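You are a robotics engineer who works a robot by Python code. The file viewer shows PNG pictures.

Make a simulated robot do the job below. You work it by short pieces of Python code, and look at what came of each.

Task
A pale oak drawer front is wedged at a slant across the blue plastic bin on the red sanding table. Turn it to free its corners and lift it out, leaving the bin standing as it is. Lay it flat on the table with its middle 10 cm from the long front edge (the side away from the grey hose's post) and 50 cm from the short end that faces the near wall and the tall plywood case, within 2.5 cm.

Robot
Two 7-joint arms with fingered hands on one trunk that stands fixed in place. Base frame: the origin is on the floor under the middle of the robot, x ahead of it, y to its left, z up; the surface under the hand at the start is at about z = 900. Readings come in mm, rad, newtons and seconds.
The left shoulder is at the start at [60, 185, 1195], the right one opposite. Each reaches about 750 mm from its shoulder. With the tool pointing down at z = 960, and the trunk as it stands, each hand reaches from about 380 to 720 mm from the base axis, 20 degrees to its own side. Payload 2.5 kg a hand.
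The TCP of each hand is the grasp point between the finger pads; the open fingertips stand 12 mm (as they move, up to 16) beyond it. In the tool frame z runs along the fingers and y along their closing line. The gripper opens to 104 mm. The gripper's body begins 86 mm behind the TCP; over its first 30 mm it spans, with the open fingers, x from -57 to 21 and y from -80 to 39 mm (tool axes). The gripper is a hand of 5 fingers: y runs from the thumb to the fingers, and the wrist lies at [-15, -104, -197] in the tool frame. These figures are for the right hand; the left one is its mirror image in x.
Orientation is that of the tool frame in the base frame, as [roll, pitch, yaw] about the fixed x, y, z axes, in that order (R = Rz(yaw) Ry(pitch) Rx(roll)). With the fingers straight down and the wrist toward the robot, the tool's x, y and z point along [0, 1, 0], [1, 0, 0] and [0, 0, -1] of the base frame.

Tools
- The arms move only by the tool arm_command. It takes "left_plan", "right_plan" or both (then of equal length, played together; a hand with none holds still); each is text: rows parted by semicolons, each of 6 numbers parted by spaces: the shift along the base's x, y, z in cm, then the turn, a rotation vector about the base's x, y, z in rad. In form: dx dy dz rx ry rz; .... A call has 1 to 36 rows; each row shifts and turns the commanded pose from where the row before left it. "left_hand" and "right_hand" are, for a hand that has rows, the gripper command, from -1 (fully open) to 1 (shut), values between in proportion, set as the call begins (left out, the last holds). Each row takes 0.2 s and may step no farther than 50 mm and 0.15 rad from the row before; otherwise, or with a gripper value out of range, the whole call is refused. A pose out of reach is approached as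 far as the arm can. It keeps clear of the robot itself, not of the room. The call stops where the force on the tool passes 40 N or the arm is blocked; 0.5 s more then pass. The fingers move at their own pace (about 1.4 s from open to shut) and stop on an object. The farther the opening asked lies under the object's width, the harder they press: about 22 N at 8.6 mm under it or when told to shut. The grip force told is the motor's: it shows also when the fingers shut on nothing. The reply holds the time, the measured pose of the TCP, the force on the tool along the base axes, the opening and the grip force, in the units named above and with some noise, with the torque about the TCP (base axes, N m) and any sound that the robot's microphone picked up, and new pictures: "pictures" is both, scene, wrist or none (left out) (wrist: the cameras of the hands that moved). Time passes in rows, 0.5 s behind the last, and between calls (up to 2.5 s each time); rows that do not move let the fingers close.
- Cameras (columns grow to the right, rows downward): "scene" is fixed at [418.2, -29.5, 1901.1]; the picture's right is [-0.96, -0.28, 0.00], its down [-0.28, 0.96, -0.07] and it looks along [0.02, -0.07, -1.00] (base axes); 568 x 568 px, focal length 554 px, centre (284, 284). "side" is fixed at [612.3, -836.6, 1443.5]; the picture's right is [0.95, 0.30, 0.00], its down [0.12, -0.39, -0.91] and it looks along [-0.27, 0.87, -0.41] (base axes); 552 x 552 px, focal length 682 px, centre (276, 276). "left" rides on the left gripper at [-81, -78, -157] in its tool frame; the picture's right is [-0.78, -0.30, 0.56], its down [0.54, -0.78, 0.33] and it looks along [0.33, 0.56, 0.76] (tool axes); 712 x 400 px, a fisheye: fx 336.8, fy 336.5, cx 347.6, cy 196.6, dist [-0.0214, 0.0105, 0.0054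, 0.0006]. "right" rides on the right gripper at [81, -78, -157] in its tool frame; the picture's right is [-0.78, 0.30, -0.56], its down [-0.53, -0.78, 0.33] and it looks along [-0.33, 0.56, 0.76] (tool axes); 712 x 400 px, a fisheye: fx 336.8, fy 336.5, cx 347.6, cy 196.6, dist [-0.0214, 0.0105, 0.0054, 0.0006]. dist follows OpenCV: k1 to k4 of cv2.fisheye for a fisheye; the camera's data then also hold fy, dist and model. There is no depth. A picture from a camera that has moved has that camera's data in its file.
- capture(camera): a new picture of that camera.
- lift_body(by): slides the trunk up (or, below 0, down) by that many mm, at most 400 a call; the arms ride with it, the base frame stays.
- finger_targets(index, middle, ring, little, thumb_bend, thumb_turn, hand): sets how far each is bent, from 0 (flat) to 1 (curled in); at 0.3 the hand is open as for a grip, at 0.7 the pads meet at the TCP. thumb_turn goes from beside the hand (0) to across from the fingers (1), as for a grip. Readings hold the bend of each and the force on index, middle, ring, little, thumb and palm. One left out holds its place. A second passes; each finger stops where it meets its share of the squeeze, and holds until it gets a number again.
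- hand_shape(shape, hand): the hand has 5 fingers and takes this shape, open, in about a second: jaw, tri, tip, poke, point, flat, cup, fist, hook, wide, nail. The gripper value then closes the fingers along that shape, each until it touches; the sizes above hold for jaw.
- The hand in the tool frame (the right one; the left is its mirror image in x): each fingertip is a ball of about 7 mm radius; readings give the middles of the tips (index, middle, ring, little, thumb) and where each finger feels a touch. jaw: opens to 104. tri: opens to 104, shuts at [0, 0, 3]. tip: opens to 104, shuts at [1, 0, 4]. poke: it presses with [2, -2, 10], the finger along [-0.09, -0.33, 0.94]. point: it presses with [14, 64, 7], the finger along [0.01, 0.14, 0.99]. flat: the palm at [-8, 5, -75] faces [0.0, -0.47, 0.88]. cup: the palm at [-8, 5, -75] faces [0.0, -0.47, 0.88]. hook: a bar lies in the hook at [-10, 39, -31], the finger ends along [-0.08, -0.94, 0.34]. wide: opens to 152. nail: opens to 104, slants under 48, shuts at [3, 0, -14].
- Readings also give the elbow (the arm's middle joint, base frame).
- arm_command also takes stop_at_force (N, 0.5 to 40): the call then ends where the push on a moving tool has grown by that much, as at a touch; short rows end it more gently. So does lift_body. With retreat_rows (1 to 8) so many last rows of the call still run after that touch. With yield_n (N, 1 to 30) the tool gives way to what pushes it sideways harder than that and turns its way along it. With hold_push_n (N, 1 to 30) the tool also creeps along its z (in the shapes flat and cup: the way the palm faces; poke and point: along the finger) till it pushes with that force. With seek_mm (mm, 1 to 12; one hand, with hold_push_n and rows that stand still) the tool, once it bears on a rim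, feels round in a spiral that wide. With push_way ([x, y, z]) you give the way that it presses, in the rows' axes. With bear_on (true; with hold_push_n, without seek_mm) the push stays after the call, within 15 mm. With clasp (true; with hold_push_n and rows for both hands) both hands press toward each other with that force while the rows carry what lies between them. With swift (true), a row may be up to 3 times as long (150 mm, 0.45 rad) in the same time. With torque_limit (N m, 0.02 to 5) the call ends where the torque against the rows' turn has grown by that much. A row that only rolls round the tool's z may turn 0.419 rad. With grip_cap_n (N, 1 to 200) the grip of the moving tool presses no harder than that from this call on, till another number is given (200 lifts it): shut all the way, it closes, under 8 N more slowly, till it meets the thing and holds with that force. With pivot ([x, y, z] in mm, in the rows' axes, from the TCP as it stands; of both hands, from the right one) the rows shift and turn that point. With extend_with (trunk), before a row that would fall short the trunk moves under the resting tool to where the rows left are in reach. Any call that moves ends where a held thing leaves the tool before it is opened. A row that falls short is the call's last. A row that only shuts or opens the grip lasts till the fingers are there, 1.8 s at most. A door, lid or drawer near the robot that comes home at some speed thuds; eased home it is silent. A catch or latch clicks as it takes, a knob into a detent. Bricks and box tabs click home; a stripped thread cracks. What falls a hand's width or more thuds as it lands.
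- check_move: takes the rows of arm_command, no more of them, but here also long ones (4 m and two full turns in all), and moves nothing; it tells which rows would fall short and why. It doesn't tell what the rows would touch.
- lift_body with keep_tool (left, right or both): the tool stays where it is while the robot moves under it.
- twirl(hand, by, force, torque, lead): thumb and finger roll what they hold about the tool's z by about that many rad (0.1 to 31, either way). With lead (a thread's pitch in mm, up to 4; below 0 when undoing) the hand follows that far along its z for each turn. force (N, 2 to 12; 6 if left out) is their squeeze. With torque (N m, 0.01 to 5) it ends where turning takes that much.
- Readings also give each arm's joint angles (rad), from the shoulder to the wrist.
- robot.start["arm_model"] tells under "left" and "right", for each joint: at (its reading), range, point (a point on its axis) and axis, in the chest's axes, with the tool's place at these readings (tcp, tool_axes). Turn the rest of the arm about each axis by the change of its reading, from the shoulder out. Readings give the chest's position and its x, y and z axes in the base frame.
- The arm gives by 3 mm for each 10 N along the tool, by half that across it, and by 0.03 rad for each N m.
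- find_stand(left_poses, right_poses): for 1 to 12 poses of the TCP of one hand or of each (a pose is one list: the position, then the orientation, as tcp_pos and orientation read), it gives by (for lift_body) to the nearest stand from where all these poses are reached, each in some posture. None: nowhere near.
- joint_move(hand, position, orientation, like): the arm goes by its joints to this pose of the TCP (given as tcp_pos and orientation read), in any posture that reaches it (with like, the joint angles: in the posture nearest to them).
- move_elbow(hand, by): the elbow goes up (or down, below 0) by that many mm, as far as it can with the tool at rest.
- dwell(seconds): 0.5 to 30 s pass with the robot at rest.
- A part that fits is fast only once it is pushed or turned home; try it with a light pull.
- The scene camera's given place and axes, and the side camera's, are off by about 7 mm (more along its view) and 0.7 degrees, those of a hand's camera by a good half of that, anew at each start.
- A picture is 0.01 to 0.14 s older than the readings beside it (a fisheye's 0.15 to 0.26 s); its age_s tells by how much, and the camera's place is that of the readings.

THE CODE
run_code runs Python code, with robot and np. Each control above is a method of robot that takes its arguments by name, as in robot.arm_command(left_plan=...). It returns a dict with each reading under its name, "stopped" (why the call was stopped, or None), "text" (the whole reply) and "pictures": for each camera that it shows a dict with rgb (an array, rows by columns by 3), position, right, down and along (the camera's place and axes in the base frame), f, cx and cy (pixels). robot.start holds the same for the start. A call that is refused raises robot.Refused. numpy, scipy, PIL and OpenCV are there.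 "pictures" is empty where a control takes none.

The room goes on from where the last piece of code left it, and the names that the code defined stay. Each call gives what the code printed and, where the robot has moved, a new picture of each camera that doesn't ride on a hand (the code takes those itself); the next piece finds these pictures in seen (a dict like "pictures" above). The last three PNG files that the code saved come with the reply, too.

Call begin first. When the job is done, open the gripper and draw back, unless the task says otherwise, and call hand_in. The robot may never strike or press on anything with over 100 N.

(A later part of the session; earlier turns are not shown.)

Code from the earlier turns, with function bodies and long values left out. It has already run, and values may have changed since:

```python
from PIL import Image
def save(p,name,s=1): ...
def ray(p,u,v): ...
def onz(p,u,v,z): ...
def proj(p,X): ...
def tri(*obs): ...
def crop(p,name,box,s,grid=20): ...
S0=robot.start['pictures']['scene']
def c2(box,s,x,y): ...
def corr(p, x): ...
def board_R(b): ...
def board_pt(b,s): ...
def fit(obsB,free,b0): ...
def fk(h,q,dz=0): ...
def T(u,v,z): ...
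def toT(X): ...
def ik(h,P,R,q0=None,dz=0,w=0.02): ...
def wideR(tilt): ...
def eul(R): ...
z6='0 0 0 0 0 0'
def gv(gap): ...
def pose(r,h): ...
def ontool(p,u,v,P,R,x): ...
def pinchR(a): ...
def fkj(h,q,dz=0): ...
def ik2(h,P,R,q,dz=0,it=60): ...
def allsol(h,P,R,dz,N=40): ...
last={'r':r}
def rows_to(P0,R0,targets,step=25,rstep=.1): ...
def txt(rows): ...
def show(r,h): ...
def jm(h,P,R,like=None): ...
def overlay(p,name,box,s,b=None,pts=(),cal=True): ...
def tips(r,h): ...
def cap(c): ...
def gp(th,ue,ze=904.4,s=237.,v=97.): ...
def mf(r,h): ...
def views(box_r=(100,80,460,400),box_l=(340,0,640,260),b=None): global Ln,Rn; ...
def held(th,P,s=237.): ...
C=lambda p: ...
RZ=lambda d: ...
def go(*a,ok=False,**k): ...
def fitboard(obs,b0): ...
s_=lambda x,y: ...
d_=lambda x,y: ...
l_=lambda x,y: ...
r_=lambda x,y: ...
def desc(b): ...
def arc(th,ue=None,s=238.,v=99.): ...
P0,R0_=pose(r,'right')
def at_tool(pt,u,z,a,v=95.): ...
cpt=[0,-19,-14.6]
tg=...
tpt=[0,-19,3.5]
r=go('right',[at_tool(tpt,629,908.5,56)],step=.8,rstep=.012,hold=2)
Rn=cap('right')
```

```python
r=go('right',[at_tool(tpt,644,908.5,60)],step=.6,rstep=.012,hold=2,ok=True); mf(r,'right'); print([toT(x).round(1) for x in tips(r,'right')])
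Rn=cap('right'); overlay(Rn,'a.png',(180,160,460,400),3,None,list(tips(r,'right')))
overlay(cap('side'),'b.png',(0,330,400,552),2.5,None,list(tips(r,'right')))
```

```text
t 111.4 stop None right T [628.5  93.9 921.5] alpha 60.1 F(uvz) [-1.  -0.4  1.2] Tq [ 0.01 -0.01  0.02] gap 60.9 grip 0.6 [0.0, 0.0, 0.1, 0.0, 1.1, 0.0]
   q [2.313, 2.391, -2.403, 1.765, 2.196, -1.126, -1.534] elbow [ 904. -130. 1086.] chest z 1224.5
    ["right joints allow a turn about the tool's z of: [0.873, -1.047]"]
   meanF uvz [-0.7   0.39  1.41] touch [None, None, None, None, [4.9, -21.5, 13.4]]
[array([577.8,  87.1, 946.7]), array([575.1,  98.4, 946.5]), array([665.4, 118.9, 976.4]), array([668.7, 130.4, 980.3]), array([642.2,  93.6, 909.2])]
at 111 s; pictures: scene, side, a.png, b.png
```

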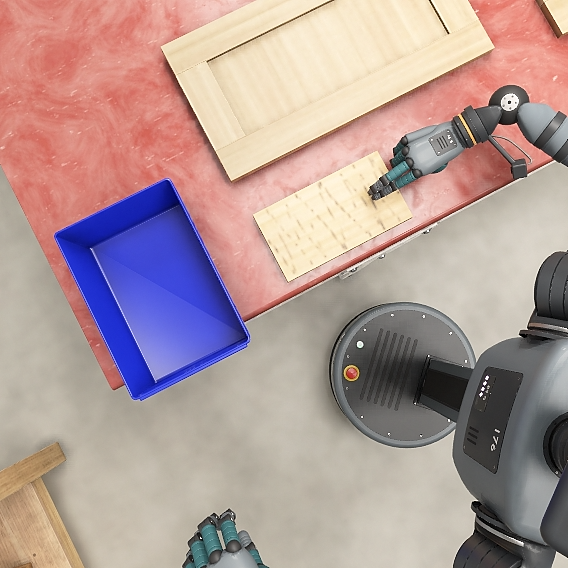

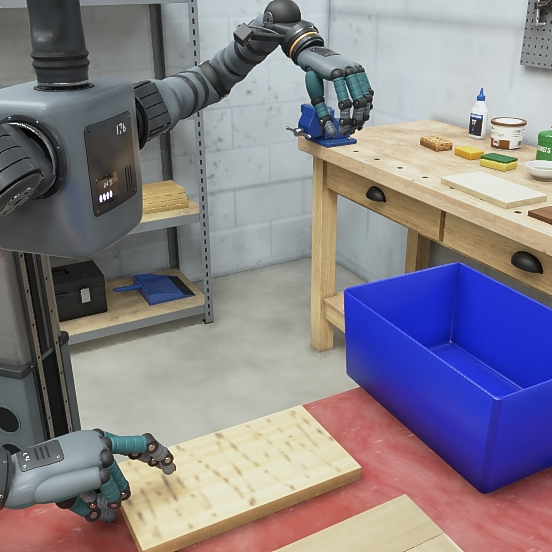

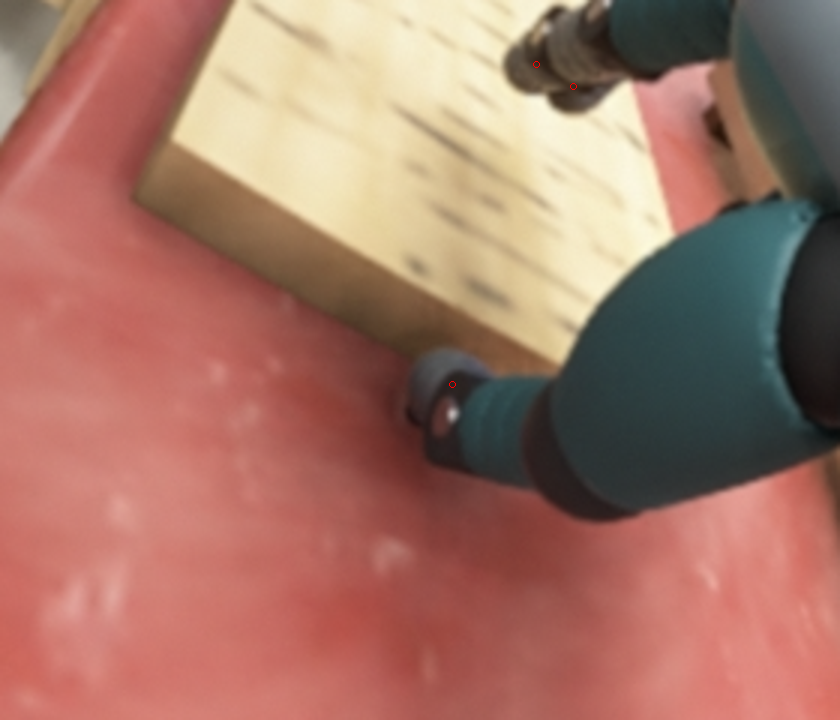

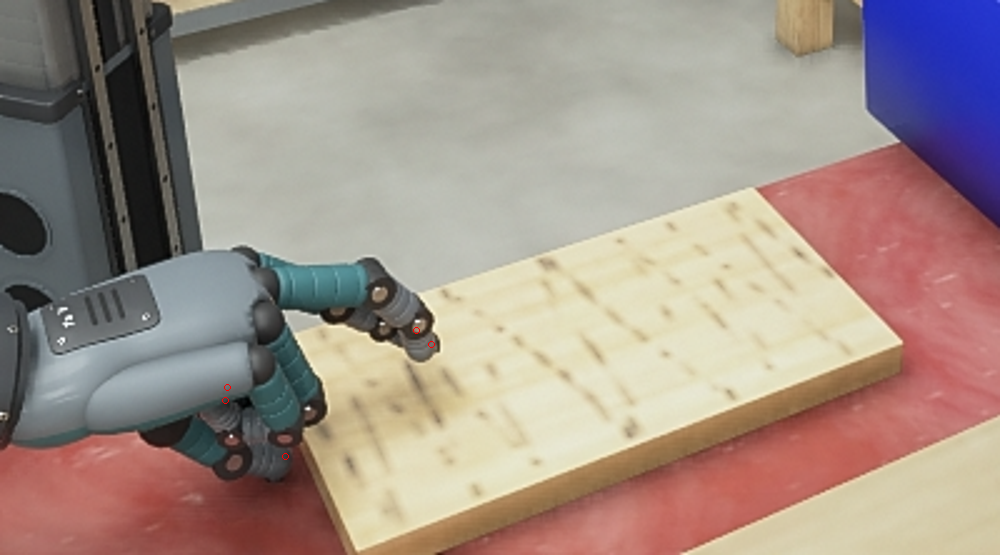

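```python
r=go('right',[(T(632,95,945),pinchR(60)),(T(620,95,1080),pinchR(68))],step=10)
r=robot.hand_shape(shape='jaw',hand='right'); last['r']=r
r=robot.arm_command(right_plan=';'.join([z6]*4),left_plan=';'.join([z6]*4),right_hand=-1,left_hand=-1); last['r']=r
r=go('right',[(T(640,130,1130),pinchR(75))],step=15,hold=2)
Rn=cap('right');Ln=cap('left');Sn=cap('scene');Dn=cap('side')
crop(Sn,'a.png',(220,120,460,340),4.5)
save(Rn,'b.png',1.6)
crop(Ln,'c.png',(360,0,712,270),3)
```

```text
t 115.3 stop None right T [ 621.1   95.6 1079.1] alpha 68.3 F(uvz) [-0.8 -0.7  0.5] Tq [-0.01 -0.01  0.  ] gap 63.4 grip 0.1 [0.1, 0.0, 0.0, 0.0, 0.0, 0.0]
   q [2.093, 2.19, -1.812, 2.054, 2.201, -1.22, -0.934] elbow [ 926.  -97. 1150.] chest z 1224.7
    ["right joints allow a turn about the tool's z of: [1.047, -2.793]"]
t 123.6 stop None right T [ 639.9  131.4 1129.6] alpha 75.0 F(uvz) [-0.7  0.3  0. ] Tq [-0.02  0.01 -0.04] gap 101.0 grip 0.0 [0.0, 0.1, 0.1, 0.0, 0.0, 0.1]
   q [2.056, 1.981, -1.592, 1.855, 2.192, -1.421, -0.81] elbow [ 915.  -50. 1182.] chest z 1224.7
    ["right joints allow a turn about the tool's z of: [2.094, -1.222]"]
at 124 s; pictures: scene, side, a.png, b.png, c.png
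```

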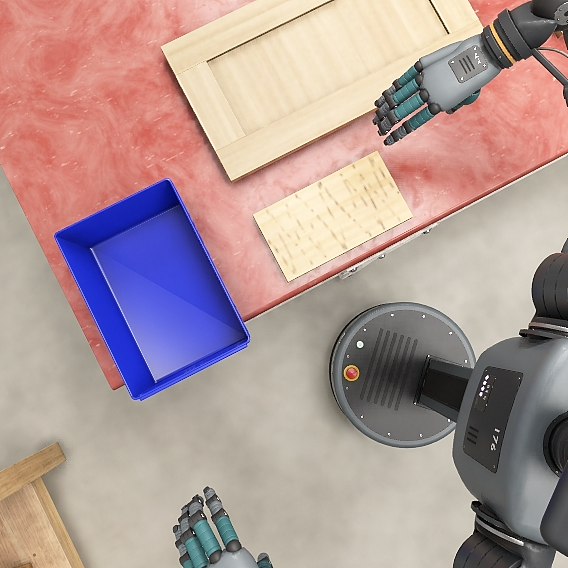

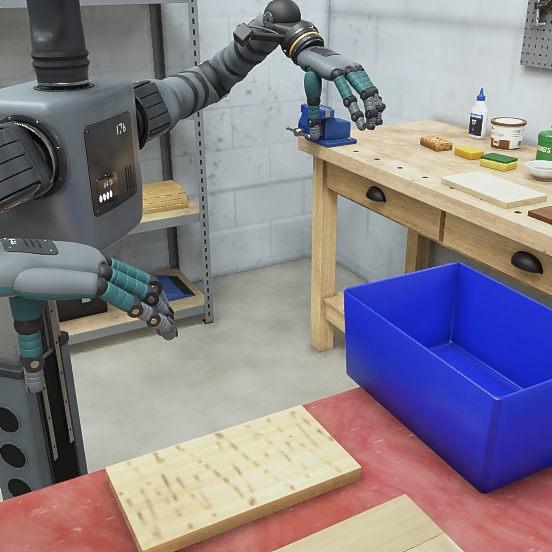

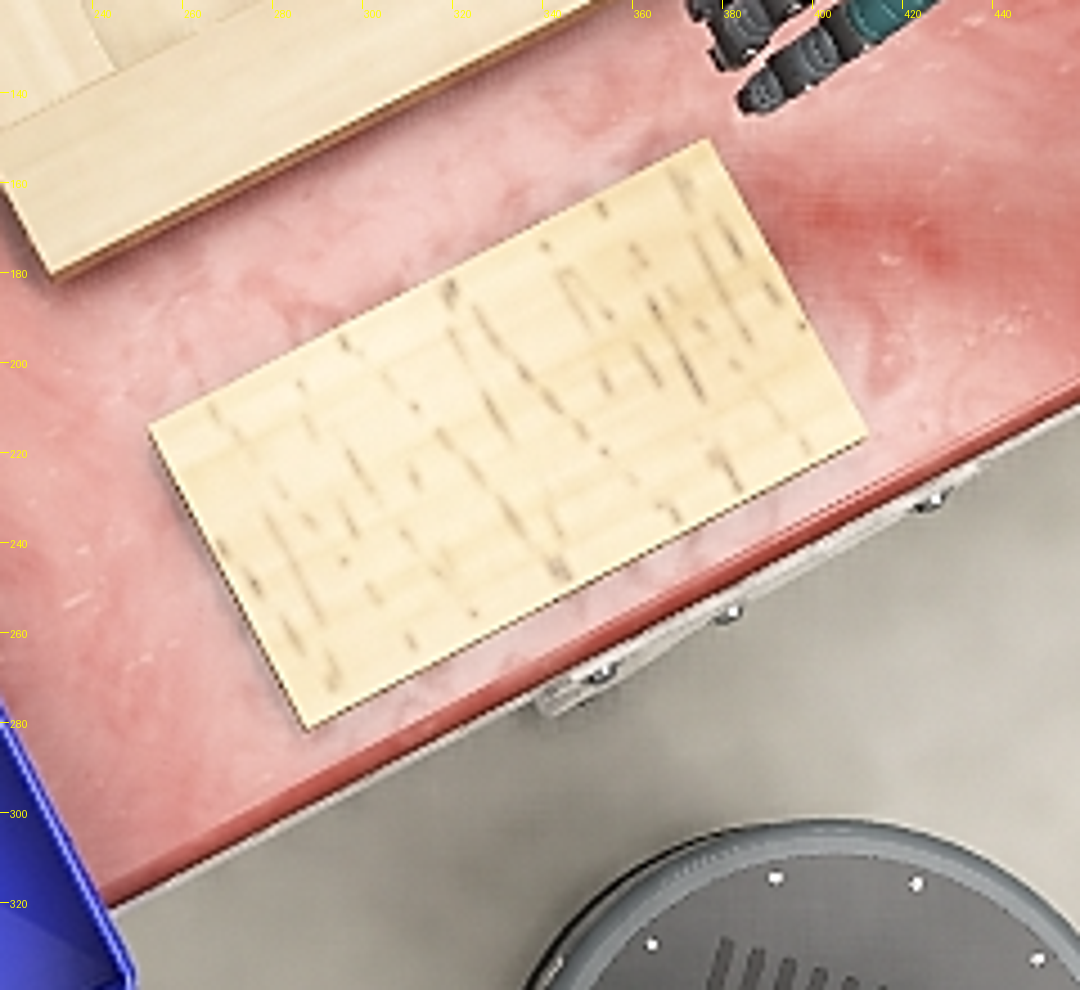

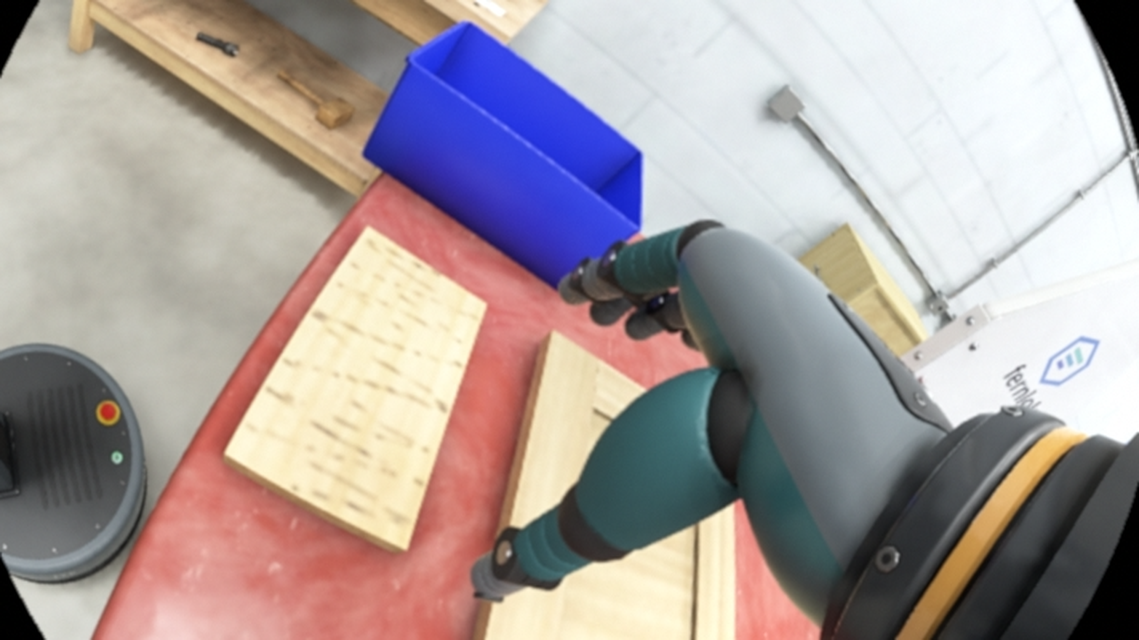

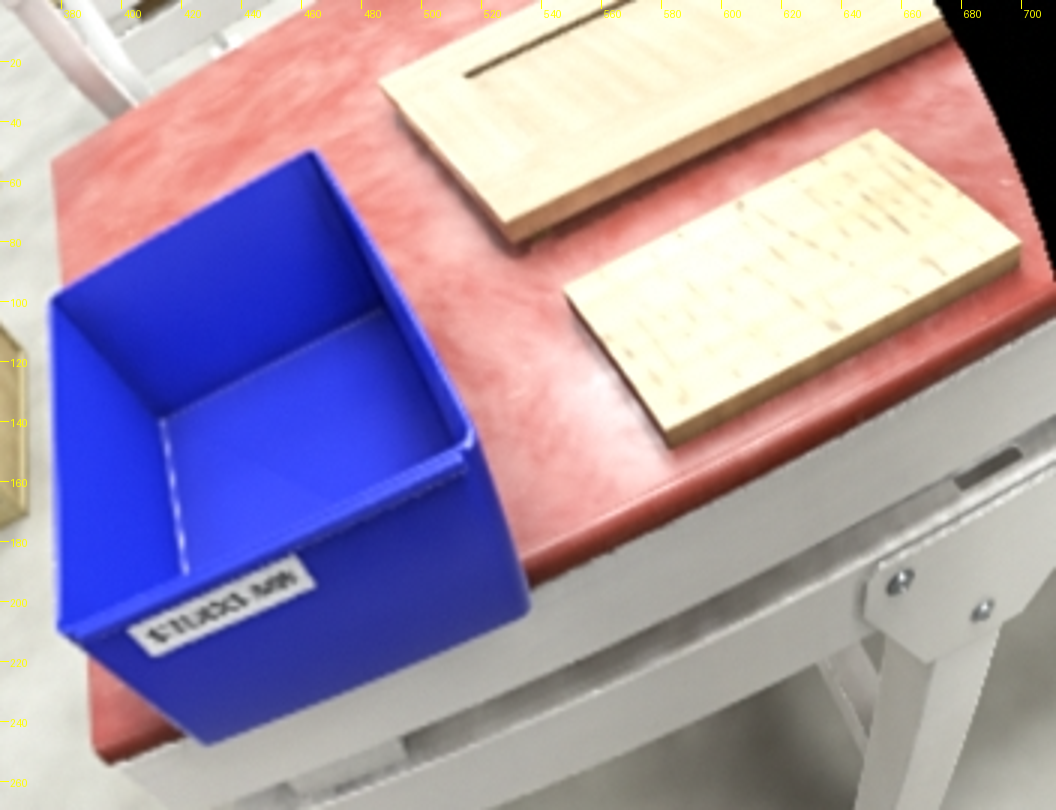

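```python
def meas(name,p,corners,front,short):
    for pc,tag in((C(p),'fitted'),(p,'raw')):
        c=np.array([onz(pc,u,v,918.5) for u,v in corners]); m=c.mean(0)
        def dist(pp,z):
            X=np.array([onz(pc,u,v,z) for u,v in pp])[:,:2]; x0=X.mean(0); d=np.linalg.svd(X-x0)[2][0]; return abs(d[0]*(m[1]-x0[1])-d[1]*(m[0]-x0[0]))
        print(name,tag,'mid',toT(m).round(1),'sides',[round(np.linalg.norm(c[i]-c[(i+1)%4])) for i in range(4)],'to front %.1f'%dist(front,893),'to short %.1f'%dist(short,895))
s=lambda x,y:c2((220,120),4.5,x,y); s4=lambda x,y:c2((40,160),4,x,y)
meas('scene',Sn,[s(148,428),s(708,138),s(868,434),s(308,729)],[s(112,909),s(560,672),s(1078,402)],[s4(0,343),s4(283,908),s4(150,618)])
l=lambda x,y:c2((360,0),3,x,y)
meas('left',Ln,[l(564,290),l(876,129),l(1021,241),l(668,432)],[l(535,582),l(800,450),l(1050,305)],[l(51,162),l(62,285),l(93,745)])
a=np.abs(Sn['rgb'].astype(int)-S0['rgb'].astype(int)).max(2).clip(0,255).astype(np.uint8)
Image.fromarray(a).resize((852,852)).save('a.png')
```

```text
scene fitted mid [500.8  95.  918.5] sides [258, 138, 257, 138] to front 95.8 to short 501.4
scene raw mid [483.   96.4 918.5] sides [254, 136, 253, 136] to front 94.1 to short 494.9
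left fitted mid [498.9  90.5 918.5] sides [258, 137, 257, 138] to front 97.4 to short 503.3
left raw mid [499.8  85.8 918.5] sides [257, 137, 256, 138] to front 97.1 to short 503.9
at 124 s; pictures: a.png
```

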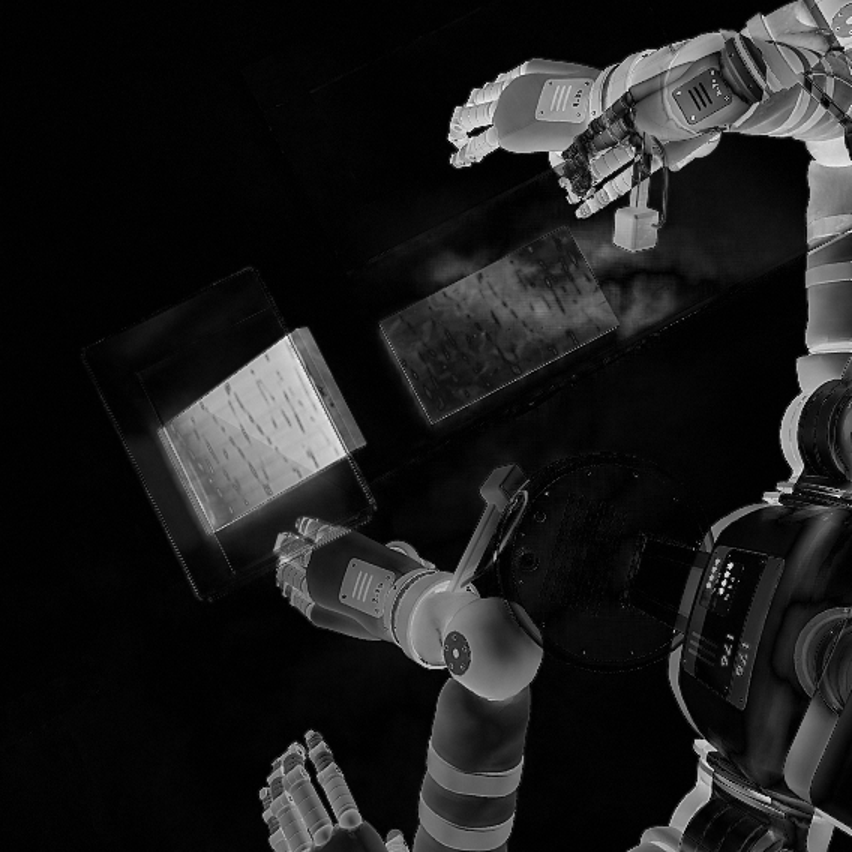

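Request:
hand_in()

```text
Handed in.
```

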